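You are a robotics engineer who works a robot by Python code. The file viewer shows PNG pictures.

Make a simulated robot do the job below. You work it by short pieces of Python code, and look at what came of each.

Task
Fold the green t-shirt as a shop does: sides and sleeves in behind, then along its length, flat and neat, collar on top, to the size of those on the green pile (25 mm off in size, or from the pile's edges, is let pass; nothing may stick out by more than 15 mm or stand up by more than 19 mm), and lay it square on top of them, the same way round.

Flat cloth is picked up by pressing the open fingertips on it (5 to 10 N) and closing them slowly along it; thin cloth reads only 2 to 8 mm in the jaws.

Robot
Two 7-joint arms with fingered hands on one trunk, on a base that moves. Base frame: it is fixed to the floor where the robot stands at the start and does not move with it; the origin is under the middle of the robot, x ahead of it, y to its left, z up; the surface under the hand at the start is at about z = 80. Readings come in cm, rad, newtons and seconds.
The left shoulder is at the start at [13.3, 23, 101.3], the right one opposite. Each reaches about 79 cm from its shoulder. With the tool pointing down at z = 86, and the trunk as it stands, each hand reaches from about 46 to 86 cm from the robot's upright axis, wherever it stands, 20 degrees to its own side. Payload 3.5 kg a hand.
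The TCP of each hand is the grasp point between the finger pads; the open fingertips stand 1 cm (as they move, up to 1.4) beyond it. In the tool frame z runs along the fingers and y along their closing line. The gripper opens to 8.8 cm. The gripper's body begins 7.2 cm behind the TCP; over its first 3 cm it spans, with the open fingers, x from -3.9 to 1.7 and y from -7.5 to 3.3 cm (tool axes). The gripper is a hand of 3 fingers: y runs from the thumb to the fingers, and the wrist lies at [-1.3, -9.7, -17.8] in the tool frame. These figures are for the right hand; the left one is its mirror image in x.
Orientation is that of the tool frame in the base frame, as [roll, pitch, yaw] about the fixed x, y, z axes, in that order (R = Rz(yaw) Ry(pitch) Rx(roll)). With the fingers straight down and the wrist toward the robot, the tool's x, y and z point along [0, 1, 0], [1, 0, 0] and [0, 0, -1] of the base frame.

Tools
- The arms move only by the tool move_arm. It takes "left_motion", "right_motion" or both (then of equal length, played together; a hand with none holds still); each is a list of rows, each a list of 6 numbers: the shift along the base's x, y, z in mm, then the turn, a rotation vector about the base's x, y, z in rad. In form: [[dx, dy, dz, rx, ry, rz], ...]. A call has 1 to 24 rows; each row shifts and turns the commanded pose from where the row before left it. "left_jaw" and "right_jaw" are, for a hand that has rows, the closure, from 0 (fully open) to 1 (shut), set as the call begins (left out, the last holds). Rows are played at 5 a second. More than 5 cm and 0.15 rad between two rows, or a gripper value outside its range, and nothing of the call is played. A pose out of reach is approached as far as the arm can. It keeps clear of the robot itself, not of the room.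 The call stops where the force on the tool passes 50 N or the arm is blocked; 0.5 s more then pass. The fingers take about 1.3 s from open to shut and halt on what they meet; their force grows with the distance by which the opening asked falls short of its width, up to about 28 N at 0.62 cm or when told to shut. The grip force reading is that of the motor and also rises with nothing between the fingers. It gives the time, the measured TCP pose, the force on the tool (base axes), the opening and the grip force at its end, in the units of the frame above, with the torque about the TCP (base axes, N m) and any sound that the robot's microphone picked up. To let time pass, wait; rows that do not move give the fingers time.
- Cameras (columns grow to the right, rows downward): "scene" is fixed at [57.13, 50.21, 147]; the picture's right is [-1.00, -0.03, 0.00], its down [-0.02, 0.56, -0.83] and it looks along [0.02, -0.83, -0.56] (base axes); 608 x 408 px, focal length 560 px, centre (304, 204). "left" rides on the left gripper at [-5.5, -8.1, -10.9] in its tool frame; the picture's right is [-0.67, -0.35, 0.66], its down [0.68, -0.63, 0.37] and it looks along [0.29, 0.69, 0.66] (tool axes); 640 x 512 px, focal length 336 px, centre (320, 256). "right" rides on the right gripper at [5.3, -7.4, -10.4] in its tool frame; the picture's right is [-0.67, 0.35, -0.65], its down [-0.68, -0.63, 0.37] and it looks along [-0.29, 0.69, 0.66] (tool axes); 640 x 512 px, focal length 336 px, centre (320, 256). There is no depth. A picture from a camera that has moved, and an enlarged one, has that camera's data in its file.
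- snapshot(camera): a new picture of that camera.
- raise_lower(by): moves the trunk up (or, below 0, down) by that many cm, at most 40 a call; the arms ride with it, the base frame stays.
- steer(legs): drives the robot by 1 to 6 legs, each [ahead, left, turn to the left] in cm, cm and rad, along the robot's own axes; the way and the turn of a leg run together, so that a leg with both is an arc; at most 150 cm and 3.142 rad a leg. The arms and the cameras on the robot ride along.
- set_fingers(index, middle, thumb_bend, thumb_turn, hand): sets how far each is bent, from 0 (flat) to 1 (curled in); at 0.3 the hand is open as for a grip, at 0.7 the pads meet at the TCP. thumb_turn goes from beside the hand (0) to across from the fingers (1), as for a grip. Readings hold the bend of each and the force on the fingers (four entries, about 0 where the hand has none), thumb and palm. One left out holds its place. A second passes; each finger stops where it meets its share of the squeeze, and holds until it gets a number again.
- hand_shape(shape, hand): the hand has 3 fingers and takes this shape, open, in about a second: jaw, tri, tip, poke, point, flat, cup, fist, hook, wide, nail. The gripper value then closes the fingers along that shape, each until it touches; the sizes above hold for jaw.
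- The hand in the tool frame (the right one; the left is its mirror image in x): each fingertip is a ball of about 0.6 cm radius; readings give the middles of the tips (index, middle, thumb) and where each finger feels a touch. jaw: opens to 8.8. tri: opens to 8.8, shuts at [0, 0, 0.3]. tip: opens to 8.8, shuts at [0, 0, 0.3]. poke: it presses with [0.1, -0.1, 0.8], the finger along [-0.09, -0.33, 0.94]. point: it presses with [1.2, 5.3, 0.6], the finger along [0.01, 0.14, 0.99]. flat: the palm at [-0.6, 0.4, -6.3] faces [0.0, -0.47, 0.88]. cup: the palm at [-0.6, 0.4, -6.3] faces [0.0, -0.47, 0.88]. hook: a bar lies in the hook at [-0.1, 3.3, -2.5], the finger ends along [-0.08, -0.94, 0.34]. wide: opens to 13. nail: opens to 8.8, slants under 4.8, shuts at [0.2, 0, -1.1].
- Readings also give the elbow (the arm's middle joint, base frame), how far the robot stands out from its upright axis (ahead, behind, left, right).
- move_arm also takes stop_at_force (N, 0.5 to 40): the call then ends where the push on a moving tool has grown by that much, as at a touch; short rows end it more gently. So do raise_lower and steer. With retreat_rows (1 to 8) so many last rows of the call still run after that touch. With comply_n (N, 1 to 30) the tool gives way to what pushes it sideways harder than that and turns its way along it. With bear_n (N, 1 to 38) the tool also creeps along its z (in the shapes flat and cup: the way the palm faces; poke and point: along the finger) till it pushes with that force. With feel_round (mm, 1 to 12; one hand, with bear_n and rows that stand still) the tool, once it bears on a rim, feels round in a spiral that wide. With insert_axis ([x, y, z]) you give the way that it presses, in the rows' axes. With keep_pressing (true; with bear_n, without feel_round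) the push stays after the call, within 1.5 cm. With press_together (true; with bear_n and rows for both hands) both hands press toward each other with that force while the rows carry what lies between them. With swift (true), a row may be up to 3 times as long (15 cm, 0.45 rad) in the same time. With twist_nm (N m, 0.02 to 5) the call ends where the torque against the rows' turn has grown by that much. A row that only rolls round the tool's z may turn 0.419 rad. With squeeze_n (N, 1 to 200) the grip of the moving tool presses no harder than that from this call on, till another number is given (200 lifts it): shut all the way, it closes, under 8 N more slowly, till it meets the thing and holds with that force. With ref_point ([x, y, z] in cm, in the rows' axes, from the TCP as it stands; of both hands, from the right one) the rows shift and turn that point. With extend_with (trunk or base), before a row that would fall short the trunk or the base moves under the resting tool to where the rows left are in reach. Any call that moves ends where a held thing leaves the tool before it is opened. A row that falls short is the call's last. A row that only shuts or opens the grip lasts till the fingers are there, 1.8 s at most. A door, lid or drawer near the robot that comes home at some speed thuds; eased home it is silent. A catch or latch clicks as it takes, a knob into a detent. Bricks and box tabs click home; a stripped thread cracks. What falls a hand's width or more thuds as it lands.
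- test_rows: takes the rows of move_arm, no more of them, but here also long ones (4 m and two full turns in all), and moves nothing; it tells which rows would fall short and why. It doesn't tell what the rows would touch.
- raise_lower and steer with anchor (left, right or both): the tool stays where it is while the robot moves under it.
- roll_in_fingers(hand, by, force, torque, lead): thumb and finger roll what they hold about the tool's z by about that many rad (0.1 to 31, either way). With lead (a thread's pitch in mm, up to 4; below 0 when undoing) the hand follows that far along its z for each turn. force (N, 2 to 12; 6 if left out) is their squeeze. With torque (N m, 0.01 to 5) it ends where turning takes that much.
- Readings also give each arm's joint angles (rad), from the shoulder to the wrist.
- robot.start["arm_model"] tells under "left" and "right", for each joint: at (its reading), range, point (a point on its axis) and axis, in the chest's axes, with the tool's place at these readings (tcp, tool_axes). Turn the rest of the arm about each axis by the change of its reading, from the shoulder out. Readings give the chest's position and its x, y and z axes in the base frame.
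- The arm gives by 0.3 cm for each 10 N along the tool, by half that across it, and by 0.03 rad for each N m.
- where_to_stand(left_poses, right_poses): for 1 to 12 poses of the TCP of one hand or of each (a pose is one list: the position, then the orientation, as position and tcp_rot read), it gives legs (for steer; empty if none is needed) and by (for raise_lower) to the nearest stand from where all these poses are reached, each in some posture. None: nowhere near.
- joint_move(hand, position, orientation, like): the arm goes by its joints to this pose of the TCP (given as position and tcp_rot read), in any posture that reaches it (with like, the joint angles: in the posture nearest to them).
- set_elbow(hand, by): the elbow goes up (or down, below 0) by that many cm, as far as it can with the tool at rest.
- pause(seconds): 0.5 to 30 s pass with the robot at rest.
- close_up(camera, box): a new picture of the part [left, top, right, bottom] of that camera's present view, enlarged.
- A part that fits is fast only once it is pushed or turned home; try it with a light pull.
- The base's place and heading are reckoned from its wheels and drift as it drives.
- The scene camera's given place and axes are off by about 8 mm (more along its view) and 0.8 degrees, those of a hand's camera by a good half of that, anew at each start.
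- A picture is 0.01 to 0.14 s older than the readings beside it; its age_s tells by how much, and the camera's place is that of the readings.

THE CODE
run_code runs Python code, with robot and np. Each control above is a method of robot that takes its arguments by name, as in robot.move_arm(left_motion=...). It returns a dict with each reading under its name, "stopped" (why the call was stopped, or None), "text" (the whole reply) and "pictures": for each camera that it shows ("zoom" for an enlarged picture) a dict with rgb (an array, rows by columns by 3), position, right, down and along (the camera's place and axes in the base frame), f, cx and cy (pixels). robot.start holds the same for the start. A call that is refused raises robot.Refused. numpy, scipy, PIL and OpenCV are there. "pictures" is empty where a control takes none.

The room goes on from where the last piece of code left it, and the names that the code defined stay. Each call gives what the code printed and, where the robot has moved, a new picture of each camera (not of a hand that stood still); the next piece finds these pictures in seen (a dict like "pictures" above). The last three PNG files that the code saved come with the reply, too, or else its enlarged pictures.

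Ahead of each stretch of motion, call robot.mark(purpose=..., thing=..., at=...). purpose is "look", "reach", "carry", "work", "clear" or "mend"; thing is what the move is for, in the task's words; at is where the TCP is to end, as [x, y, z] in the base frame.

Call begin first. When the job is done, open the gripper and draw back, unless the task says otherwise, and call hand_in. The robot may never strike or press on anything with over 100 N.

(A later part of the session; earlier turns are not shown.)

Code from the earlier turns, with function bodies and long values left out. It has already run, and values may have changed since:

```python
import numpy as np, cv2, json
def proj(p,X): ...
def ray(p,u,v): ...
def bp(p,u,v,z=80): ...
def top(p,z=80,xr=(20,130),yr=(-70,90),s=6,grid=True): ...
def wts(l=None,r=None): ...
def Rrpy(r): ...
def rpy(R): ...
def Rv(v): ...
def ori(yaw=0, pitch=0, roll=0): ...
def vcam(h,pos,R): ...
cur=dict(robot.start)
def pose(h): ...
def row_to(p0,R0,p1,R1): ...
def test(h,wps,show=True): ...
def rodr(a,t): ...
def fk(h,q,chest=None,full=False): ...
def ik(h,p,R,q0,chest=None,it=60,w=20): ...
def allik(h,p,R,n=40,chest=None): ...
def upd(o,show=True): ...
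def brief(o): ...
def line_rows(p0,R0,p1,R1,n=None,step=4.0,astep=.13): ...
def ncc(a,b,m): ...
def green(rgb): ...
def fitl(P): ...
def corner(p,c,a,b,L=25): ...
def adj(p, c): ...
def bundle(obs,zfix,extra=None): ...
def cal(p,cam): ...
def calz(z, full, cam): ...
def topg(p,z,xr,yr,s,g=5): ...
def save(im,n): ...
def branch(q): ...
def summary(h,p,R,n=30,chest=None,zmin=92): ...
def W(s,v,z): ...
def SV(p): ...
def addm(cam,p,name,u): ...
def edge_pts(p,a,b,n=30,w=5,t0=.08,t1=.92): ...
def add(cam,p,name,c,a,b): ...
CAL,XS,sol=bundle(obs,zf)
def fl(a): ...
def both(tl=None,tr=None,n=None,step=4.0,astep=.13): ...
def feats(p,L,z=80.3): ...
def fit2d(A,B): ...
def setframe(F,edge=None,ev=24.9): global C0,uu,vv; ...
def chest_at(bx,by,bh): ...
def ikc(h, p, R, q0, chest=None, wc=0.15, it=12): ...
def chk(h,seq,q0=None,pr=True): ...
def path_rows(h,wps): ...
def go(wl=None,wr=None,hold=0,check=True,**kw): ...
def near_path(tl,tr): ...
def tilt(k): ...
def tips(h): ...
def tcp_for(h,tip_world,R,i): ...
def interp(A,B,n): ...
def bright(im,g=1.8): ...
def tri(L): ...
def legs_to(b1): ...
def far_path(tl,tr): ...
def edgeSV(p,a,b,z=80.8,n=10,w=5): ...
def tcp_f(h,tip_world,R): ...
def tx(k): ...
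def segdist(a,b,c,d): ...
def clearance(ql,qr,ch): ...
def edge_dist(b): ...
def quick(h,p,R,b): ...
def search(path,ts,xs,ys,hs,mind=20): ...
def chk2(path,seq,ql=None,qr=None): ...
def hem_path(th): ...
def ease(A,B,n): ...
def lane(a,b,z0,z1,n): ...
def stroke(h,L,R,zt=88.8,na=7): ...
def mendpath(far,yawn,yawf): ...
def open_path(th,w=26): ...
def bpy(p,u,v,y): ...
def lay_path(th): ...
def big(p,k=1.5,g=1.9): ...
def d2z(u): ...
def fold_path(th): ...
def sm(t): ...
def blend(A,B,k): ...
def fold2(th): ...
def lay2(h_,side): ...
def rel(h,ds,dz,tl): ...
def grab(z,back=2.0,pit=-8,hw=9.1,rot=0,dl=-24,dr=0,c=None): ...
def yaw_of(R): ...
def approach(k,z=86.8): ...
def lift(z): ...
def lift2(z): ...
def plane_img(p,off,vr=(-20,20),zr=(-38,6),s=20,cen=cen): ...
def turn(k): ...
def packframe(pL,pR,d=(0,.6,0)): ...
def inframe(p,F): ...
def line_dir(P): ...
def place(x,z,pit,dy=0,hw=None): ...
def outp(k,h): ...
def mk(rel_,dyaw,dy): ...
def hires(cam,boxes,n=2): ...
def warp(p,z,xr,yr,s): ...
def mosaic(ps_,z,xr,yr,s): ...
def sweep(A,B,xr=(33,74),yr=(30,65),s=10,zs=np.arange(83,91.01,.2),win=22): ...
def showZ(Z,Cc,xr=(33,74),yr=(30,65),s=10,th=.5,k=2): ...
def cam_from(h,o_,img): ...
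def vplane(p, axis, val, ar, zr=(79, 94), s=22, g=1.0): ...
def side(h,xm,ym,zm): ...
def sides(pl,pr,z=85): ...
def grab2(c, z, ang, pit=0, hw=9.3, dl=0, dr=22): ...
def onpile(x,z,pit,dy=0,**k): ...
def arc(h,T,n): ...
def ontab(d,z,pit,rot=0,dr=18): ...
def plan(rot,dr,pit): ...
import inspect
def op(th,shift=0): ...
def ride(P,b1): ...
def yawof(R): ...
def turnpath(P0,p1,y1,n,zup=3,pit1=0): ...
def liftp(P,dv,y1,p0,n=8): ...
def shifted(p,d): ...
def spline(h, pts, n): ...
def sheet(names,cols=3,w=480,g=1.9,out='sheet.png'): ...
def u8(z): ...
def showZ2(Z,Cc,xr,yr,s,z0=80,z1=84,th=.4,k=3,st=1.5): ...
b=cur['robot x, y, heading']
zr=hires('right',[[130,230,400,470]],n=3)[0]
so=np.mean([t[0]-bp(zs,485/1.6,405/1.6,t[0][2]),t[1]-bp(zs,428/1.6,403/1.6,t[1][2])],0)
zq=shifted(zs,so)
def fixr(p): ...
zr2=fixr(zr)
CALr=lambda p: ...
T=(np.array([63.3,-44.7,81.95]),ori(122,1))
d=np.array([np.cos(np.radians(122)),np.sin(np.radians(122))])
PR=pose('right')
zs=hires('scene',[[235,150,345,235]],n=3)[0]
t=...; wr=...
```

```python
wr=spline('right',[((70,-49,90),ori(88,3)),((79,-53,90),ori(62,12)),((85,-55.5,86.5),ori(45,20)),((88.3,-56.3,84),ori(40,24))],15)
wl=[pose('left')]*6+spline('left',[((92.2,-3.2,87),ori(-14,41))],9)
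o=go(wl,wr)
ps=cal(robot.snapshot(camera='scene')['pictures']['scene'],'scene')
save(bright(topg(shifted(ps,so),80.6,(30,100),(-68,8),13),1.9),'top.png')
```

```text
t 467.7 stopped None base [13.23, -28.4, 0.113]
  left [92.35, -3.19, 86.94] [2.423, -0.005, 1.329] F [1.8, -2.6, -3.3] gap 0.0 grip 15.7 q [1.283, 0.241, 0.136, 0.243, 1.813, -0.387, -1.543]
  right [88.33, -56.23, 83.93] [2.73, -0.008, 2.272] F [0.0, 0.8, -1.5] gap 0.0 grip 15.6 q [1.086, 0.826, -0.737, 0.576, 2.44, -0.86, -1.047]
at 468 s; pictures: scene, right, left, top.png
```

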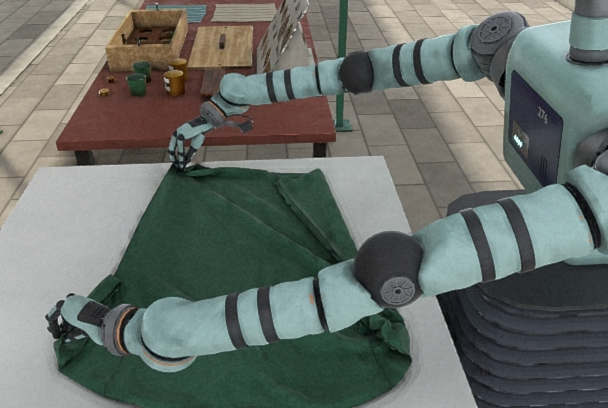

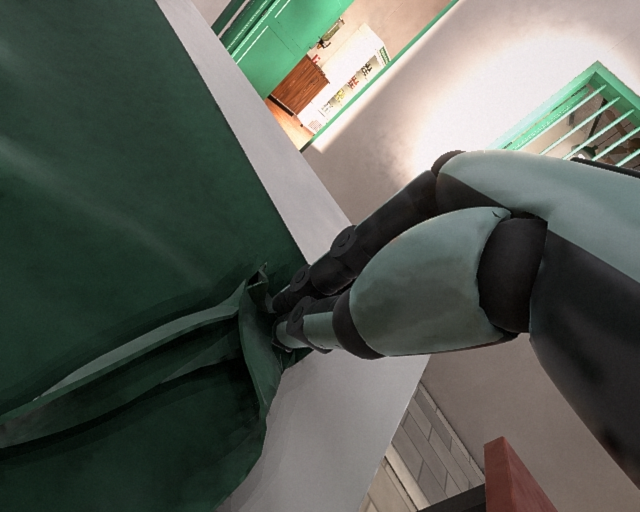

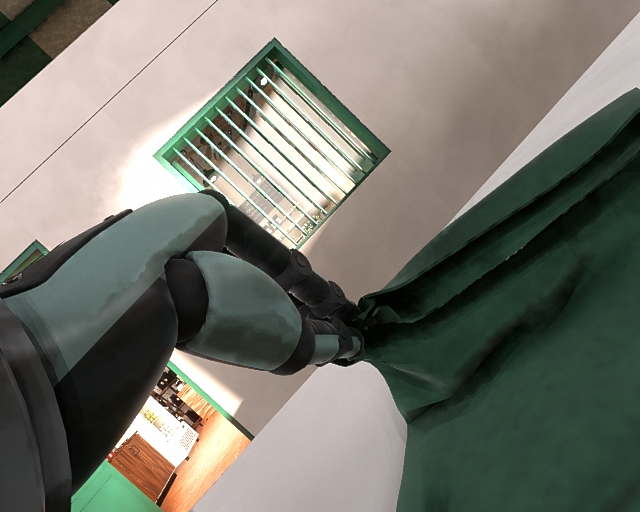

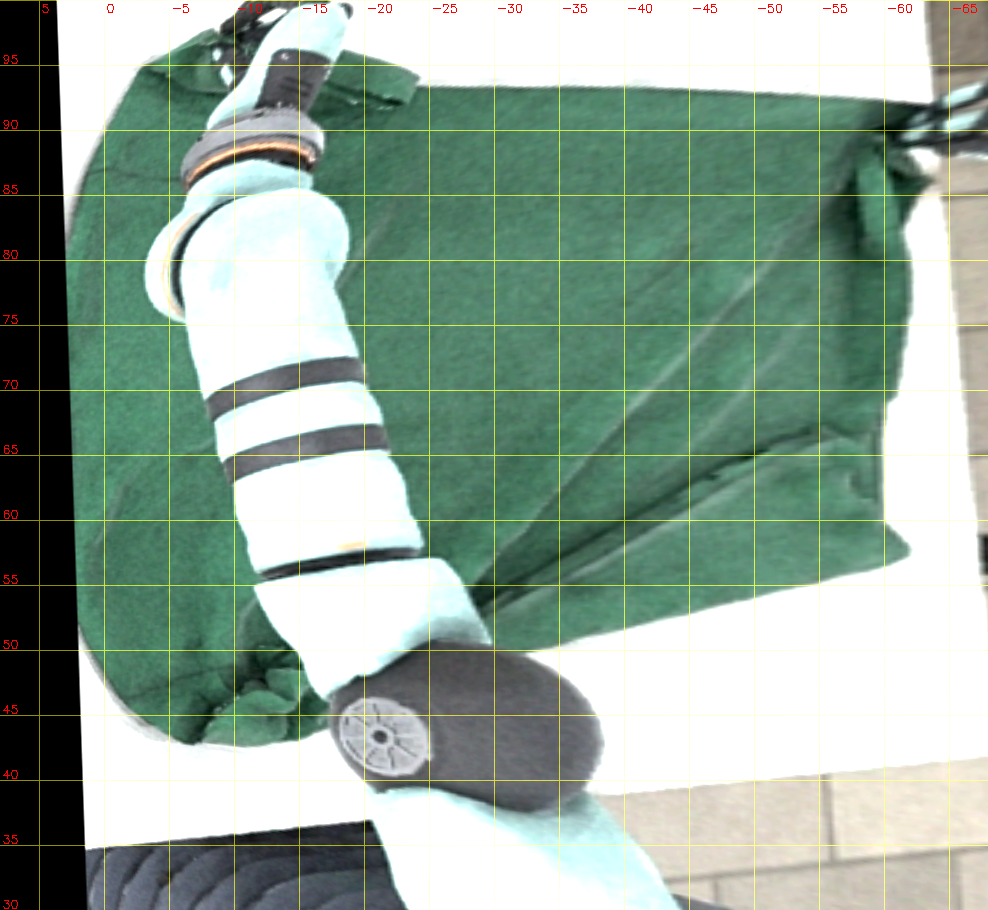

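```python
robot.mark(purpose='work',thing='green t-shirt: fold the far side and sleeve in',at=[63,-30,83])
wl=spline('left',[((91.5,-3.8,93.5),ori(-20,30)),((86.5,-4.2,97.8),ori(-28,16)),((80,-4.3,99.3),ori(-35,5))],12)
wr=spline('right',[((86,-56.1,89.3),ori(36,16)),((82,-56,92.3),ori(32,9)),((77.5,-56,93.3),ori(28,3))],12)
o=go(wl,wr)
ps=cal(robot.snapshot(camera='scene')['pictures']['scene'],'scene')
zs=hires('scene',[[130,90,420,408]],n=2)[0];save(big(u8(zs),1.9,2.0),'zs.png')
save(bright(topg(shifted(ps,so),80.6,(30,100),(-68,8),13),1.9),'top.png')
```

```text
t 471.1 stopped None base [13.23, -28.4, 0.113]
  left [79.64, -4.34, 99.44] [3.053, 0.004, 0.963] F [1.7, -2.0, -1.0] gap 0.0 grip 15.7 q [1.243, 0.559, -0.264, 1.112, 1.497, -1.637, 0.166]
  right [77.38, -55.96, 93.39] [3.084, -0.002, 2.06] F [0.1, 1.3, -1.3] gap 0.0 grip 16.1 q [1.377, 1.41, -1.34, 1.559, 1.812, -0.756, 0.304]
at 472 s; pictures: scene, right, left, zs.png, top.png
```

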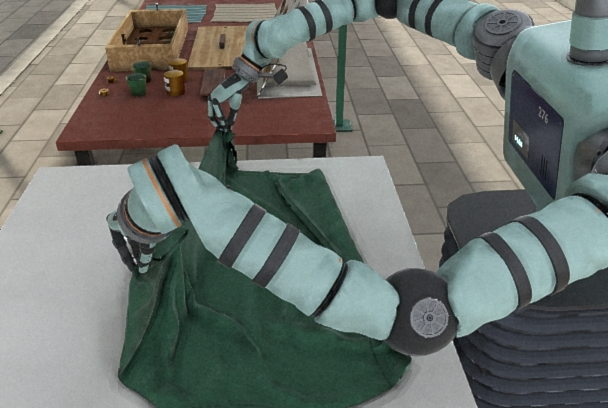

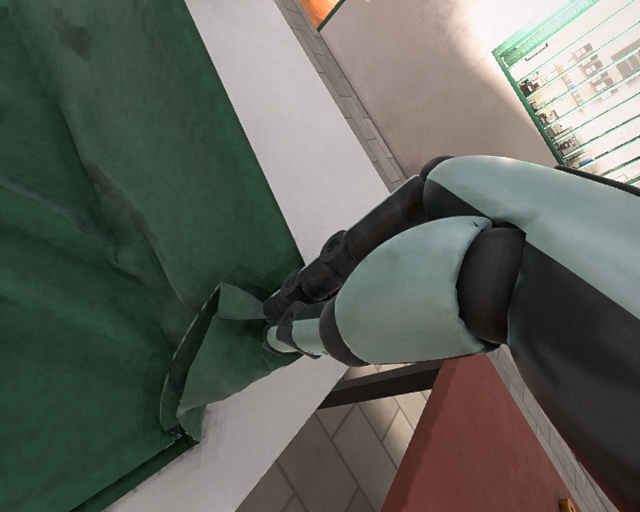

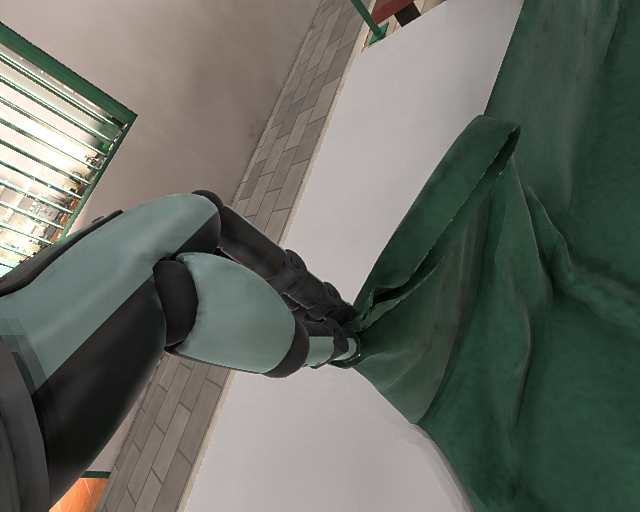

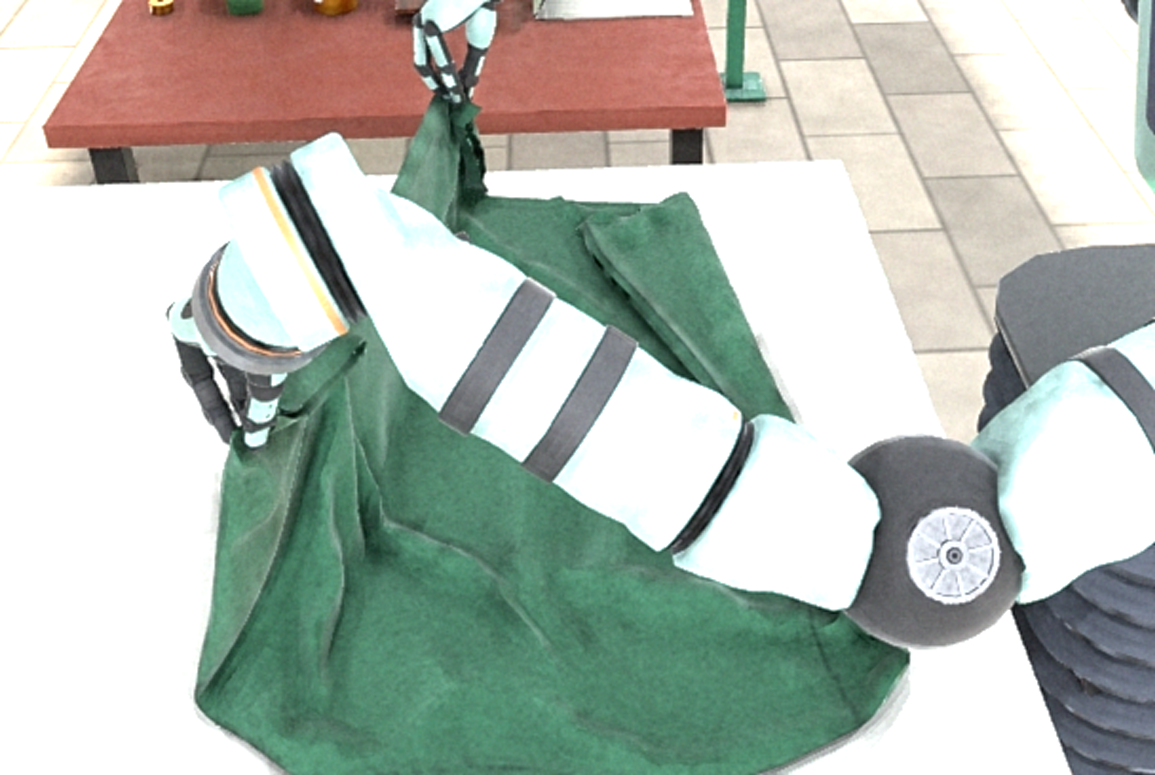

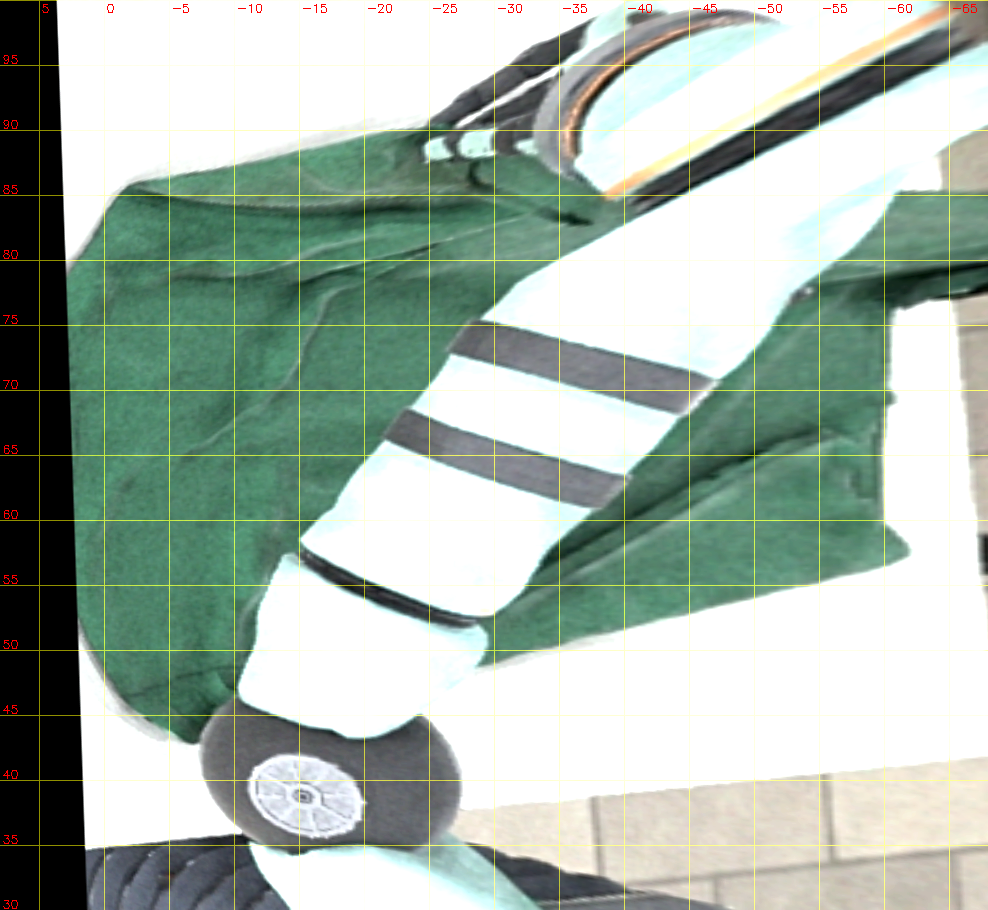

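```python
wl=spline('left',[((73,-5.8,98),ori(-42,0)),((66.5,-7,93.5),ori(-48,-3)),((63,-7.4,88.5),ori(-52,-5))],10)
wr=spline('right',[((73,-56,92.2),ori(26,0)),((68.8,-56,89.2),ori(25,-3)),((66.5,-56,86),ori(25,-5))],10)
o=go(wl,wr)
ps=cal(robot.snapshot(camera='scene')['pictures']['scene'],'scene')
zs=hires('scene',[[130,120,420,408]],n=2)[0];save(big(u8(zs),1.9,2.0),'zs.png')
save(bright(topg(shifted(ps,so),81,(30,100),(-68,8),13),1.9),'top.png')
save(big(robot.snapshot(camera='left')['pictures']['left'],1.6,2.2),'l.png')
```

```text
t 477.0 stopped None base [13.23, -28.4, 0.113]
  left [62.95, -7.47, 88.49] [-3.053, 0.002, 0.658] F [1.6, -2.4, -1.2] gap 0.0 grip 16.2 q [0.806, 0.675, -0.363, 1.784, 1.67, -1.824, 0.311]
  right [66.57, -56.08, 85.94] [-3.053, 0.002, 2.005] F [1.8, 0.1, -0.1] gap 0.0 grip 16.6 q [1.25, 1.548, -1.424, 1.939, 1.429, -0.747, 0.756]
at 477 s; pictures: scene, right, left, zs.png, top.png, l.png
```

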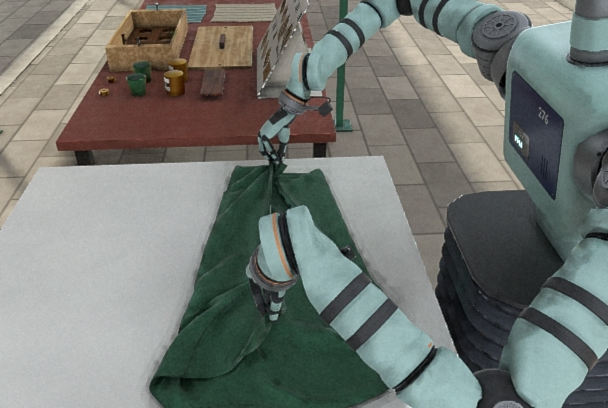

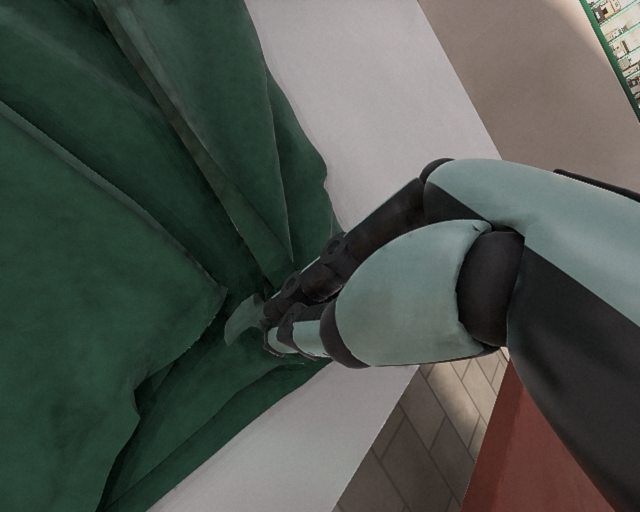

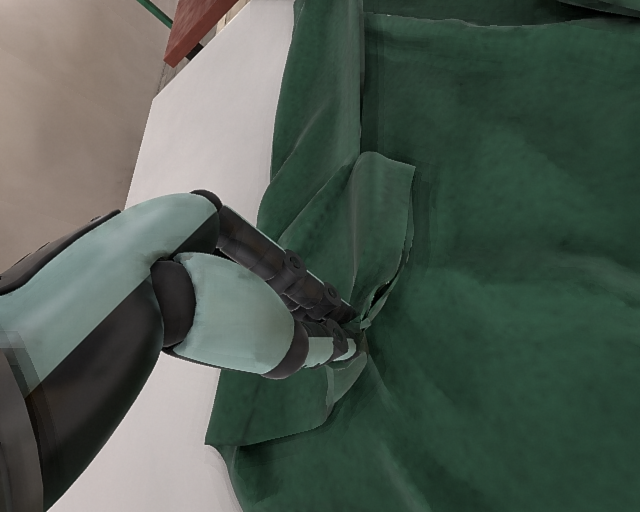

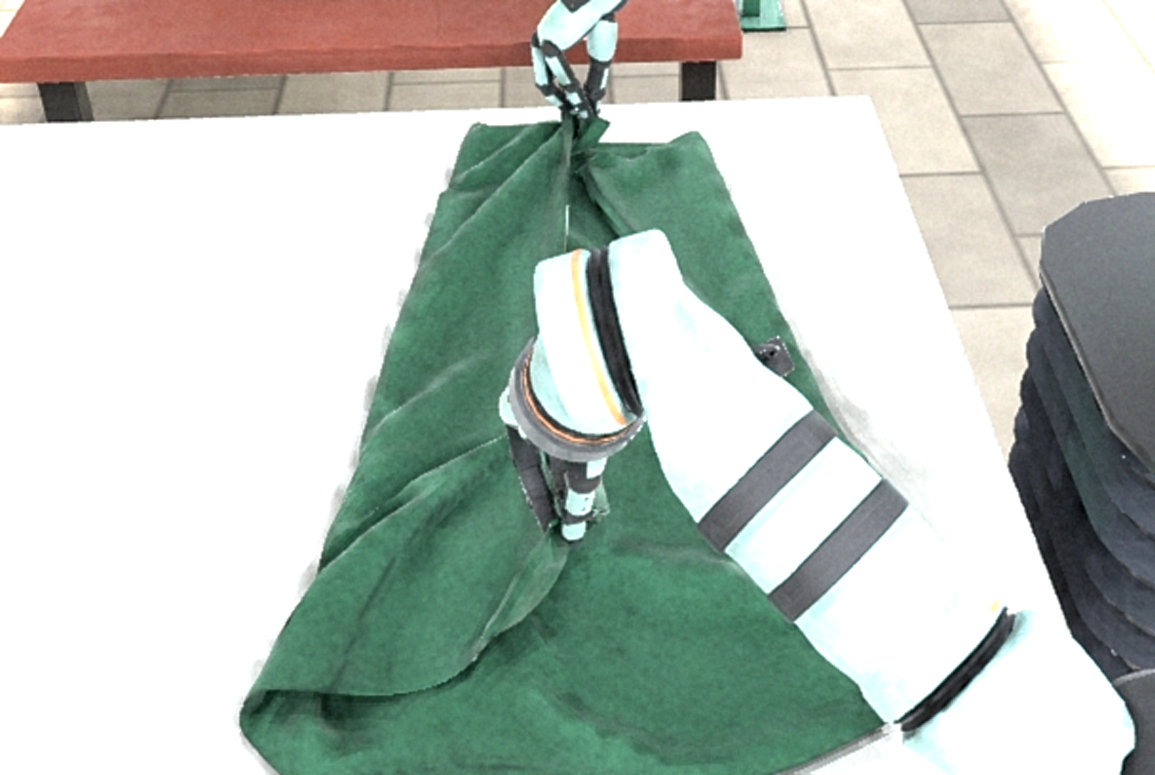

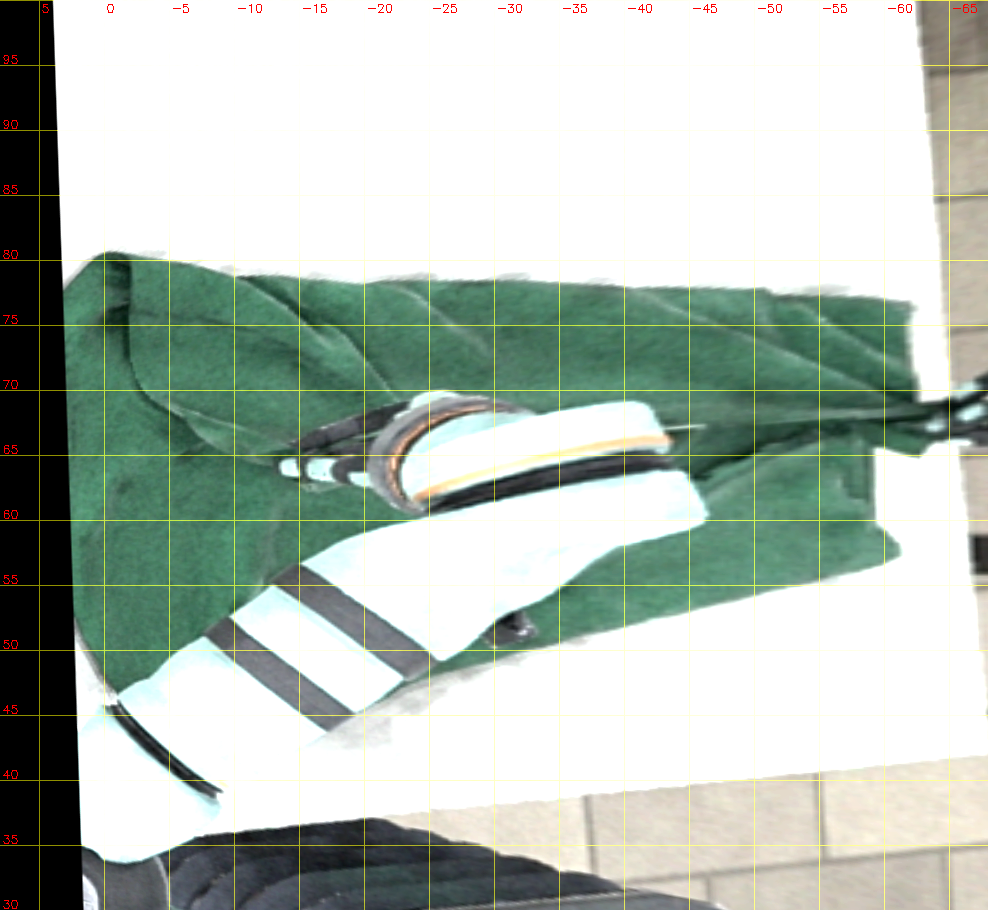

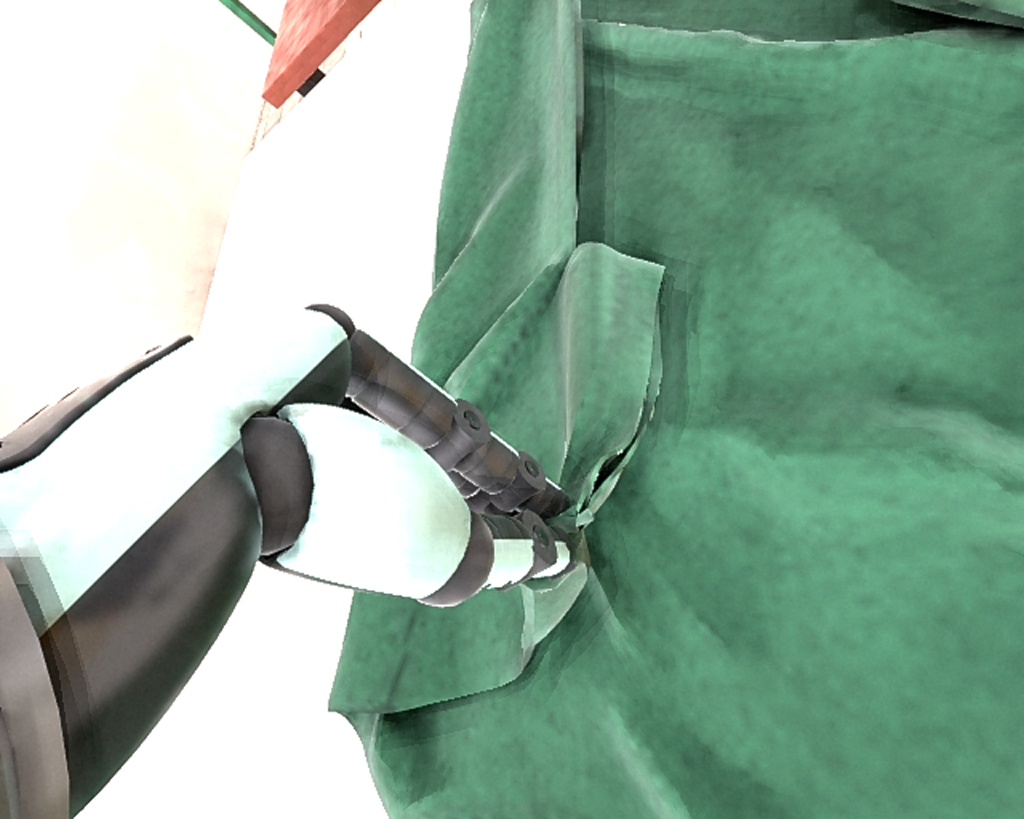

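```python
pl=cal(robot.snapshot(camera='left')['pictures']['left'],'left');pr=CALr(robot.snapshot(camera='right')['pictures']['right'])
for nm,(u,v) in dict(armpit=(578,247),U=(664,266),fold_sh=(330,709),shpt=(383,712),top2=(520,680),seamfar=(580,20),foldw=(437,250),foldw2=(468,50)).items():
    print(nm,[bp(pl,u/1.6,v/1.6,z).round(1).tolist() for z in(81,82,83,84.5)])
a=bright(topg(pl,81.5,(52,86),(-62,8),14,2),2.2);b_=bright(topg(pr,81.5,(52,86),(-62,8),14,2),2.2)
save(np.vstack([a,b_]),'a.png');save(big(pr,1.6,2.2),'r.png')
```

```text
armpit [[66.8, -22.4, 81.0], [66.2, -21.5, 82.0], [65.5, -20.6, 83.0], [64.5, -19.3, 84.5]]
U [[62.2, -19.6, 81.0], [61.8, -18.9, 82.0], [61.4, -18.1, 83.0], [60.7, -17.0, 84.5]]
fold_sh [[80.8, 1.0, 81.0], [79.4, 0.7, 82.0], [78.0, 0.4, 83.0], [75.9, -0.1, 84.5]]
shpt [[76.6, 0.4, 81.0], [75.4, 0.1, 82.0], [74.2, -0.2, 83.0], [72.4, -0.6, 84.5]]
top2 [[68.5, -2.2, 81.0], [67.7, -2.3, 82.0], [67.0, -2.5, 83.0], [65.8, -2.7, 84.5]]
seamfar [[67.6, -39.5, 81.0], [66.9, -37.7, 82.0], [66.2, -35.9, 83.0], [65.1, -33.3, 84.5]]
foldw [[77.9, -26.4, 81.0], [76.7, -25.3, 82.0], [75.4, -24.2, 83.0], [73.6, -22.6, 84.5]]
foldw2 [[78.0, -44.8, 81.0], [76.7, -42.7, 82.0], [75.5, -40.7, 83.0], [73.6, -37.6, 84.5]]
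at 477 s; pictures: a.png, r.png
```

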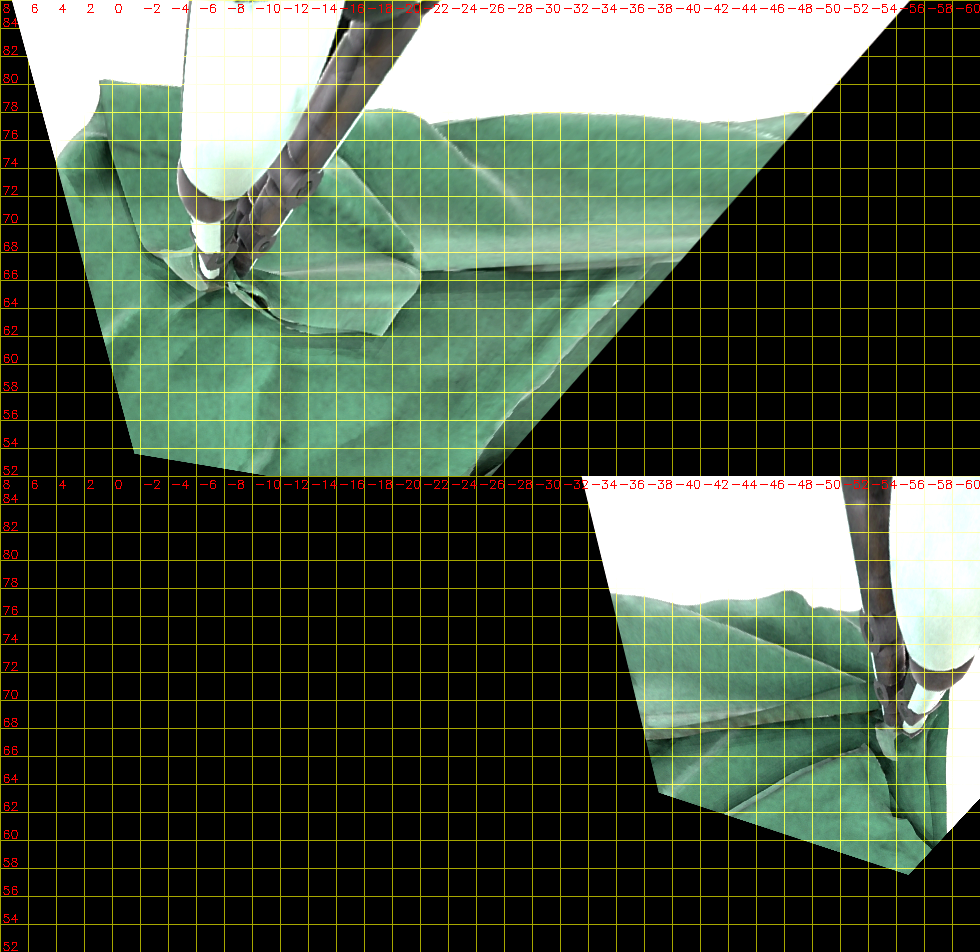

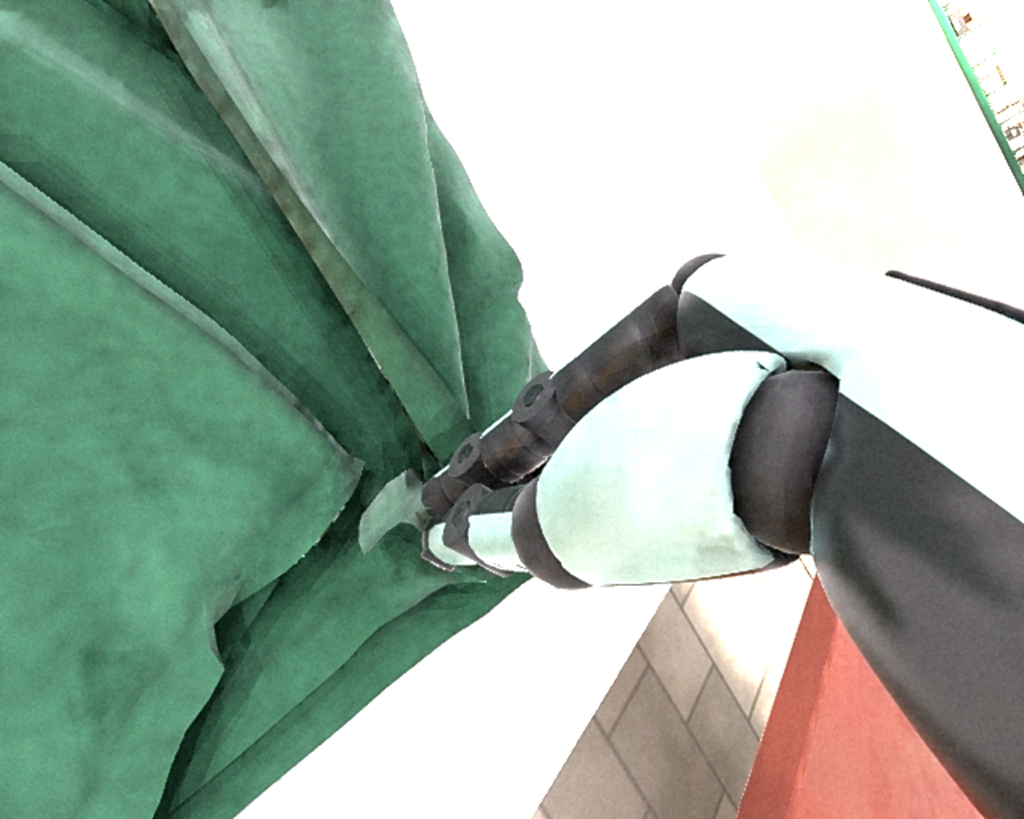

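```python
wl=spline('left',[((64.5,-9.2,86),ori(-54,-4)),((63,-9.6,84.2),ori(-56,-3)),((60.3,-9.6,83),ori(-58,-3))],9)
wr=spline('right',[((66.8,-55.3,83.5),ori(25,-4)),((66,-55.2,82.3),ori(25,-3))],5);wr+=[wr[-1]]*4
o=go(wl,wr)
ps=cal(robot.snapshot(camera='scene')['pictures']['scene'],'scene');pl=cal(robot.snapshot(camera='left')['pictures']['left'],'left')
zs=hires('scene',[[130,120,420,408]],n=2)[0];save(big(u8(zs),1.9,2.0),'zs.png')
save(bright(topg(shifted(ps,so),81,(30,100),(-68,8),13),1.9),'top.png')
save(big(pl,1.6,2.2),'l.png')
```

```text
t 479.4 stopped None base [13.23, -28.4, 0.113]
  left [60.33, -9.53, 83.0] [-3.086, 0.0, 0.564] F [1.4, -2.6, -0.1] gap 0.0 grip 16.0 q [0.658, 0.599, -0.372, 1.822, 1.559, -1.728, 0.138]
  right [66.04, -55.17, 82.37] [-3.084, 0.003, 2.007] F [0.9, 0.0, 1.1] gap 0.0 grip 16.3 q [1.18, 1.494, -1.452, 1.937, 1.201, -0.66, 0.89]
at 480 s; pictures: scene, right, left, zs.png, top.png, l.png
```

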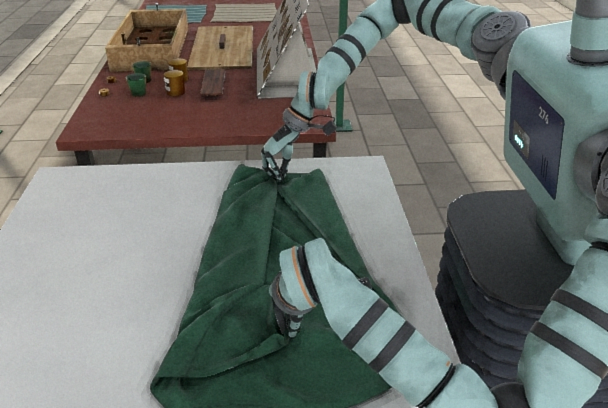

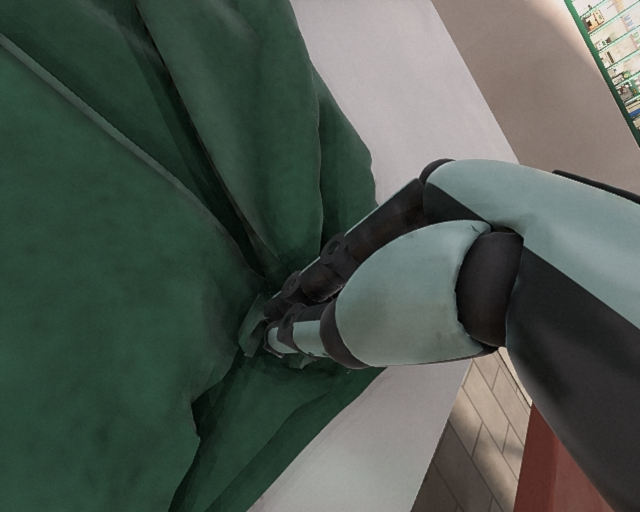

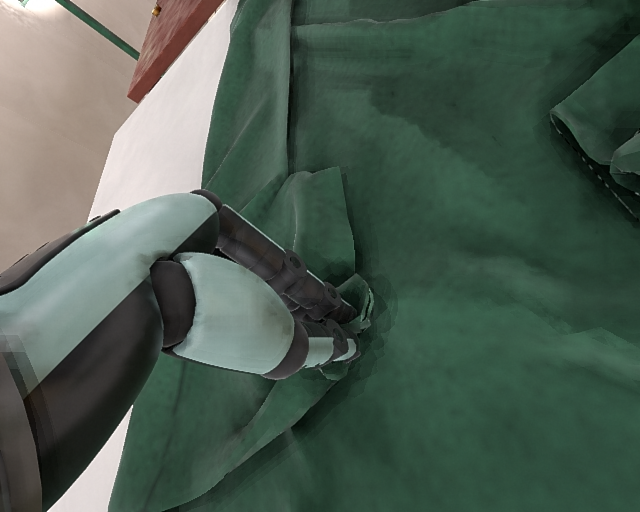

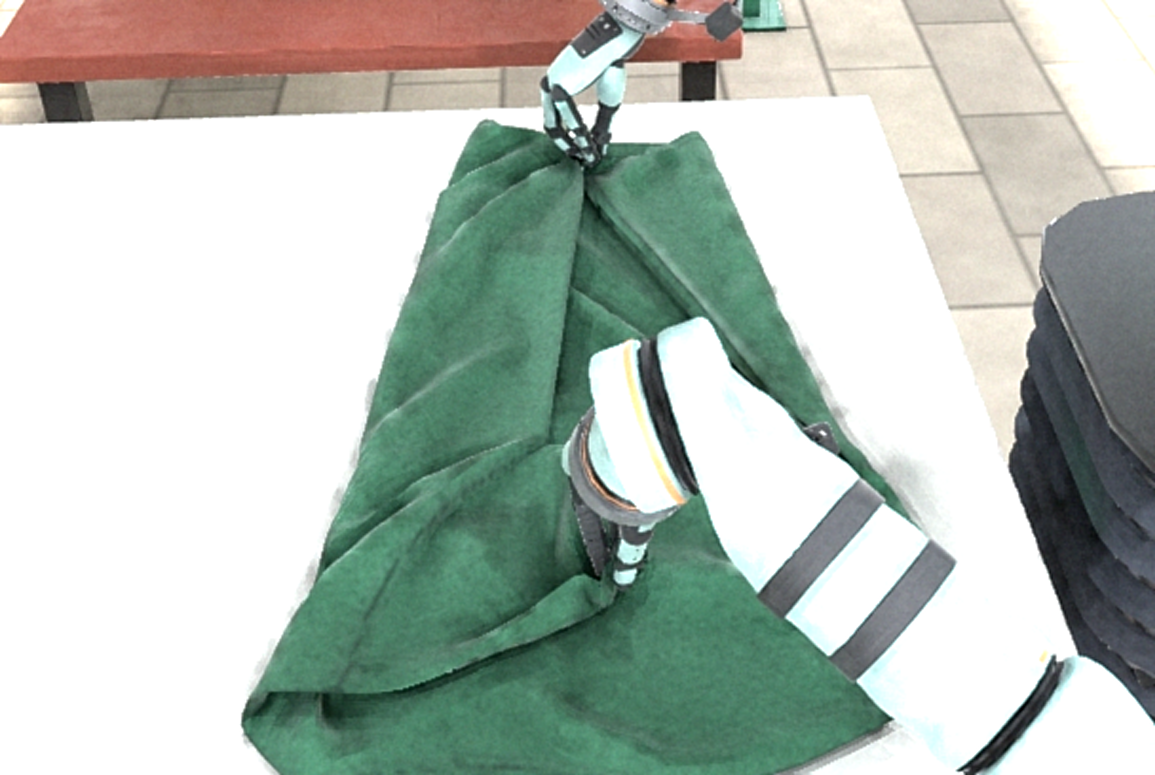

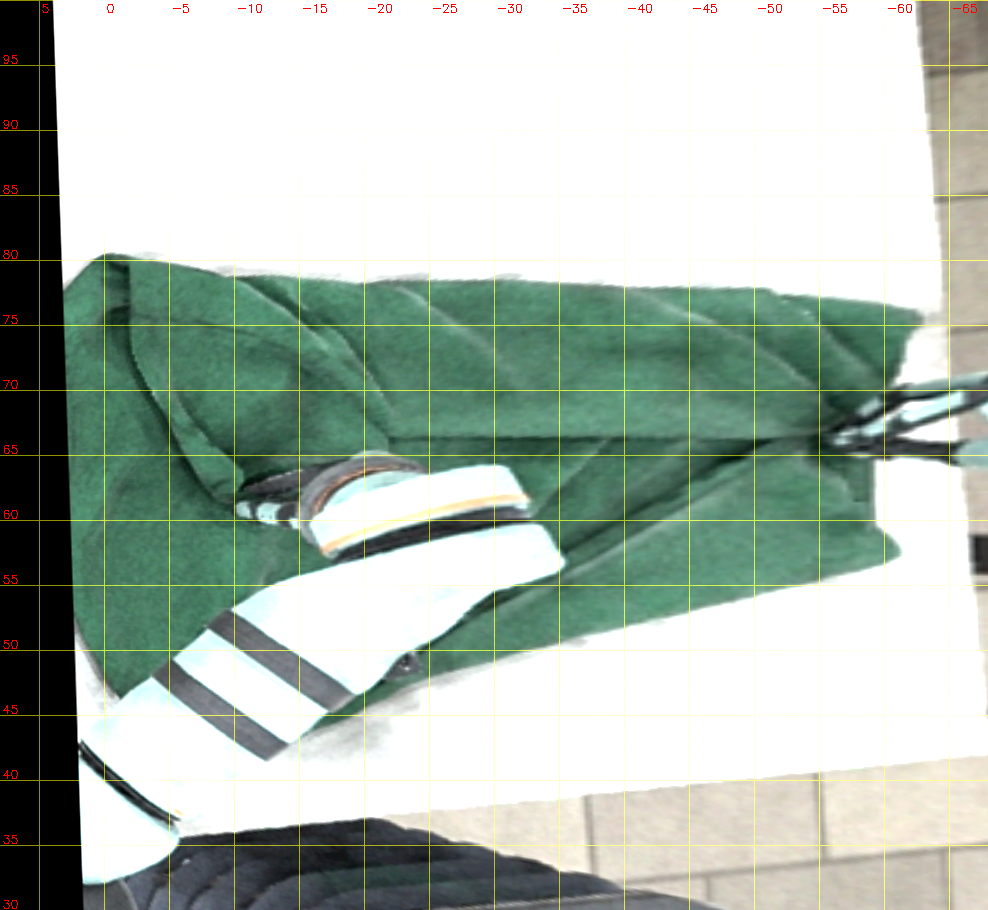

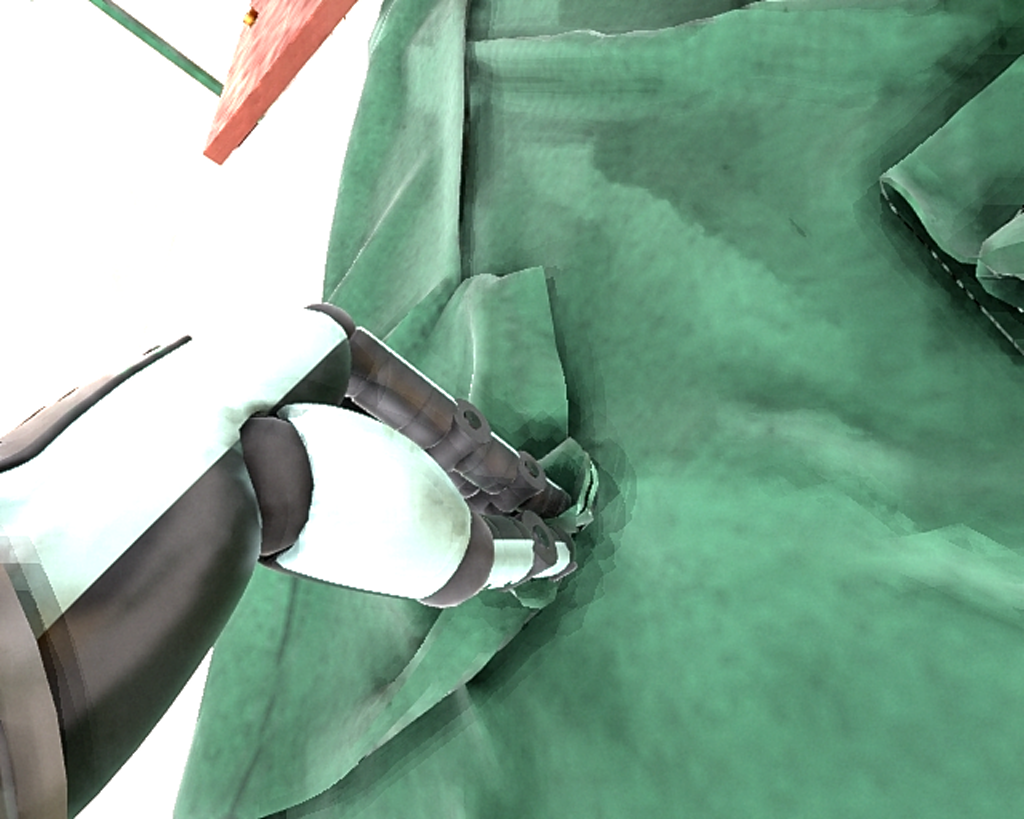

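```python
wl=spline('left',[((58.8,-10.3,83.3),ori(-58,-3)),((57.5,-11.0,82.6),ori(-58,-3))],5)
o=go(wl,None)
ps=cal(robot.snapshot(camera='scene')['pictures']['scene'],'scene');pl=cal(robot.snapshot(camera='left')['pictures']['left'],'left')
zs=hires('scene',[[130,230,400,408]],n=2)[0];save(big(u8(zs),1.7,2.0),'zs.png')
save(bright(topg(shifted(ps,so),81,(30,100),(-68,8),13),1.9),'top.png')
```

```text
t 481.2 stopped None base [13.23, -28.4, 0.113]
  left [57.5, -11.06, 82.61] [-3.093, 0.003, 0.555] F [2.1, -2.6, 0.3] gap 0.0 grip 15.7 q [0.6, 0.607, -0.4, 1.936, 1.529, -1.719, 0.199]
  right [66.04, -55.17, 82.38] [-3.084, 0.003, 2.007] F [1.6, 0.3, 1.3] gap 0.0 grip 15.6 q [1.18, 1.494, -1.452, 1.937, 1.201, -0.66, 0.89]
at 481 s; pictures: scene, left, zs.png, top.png
```

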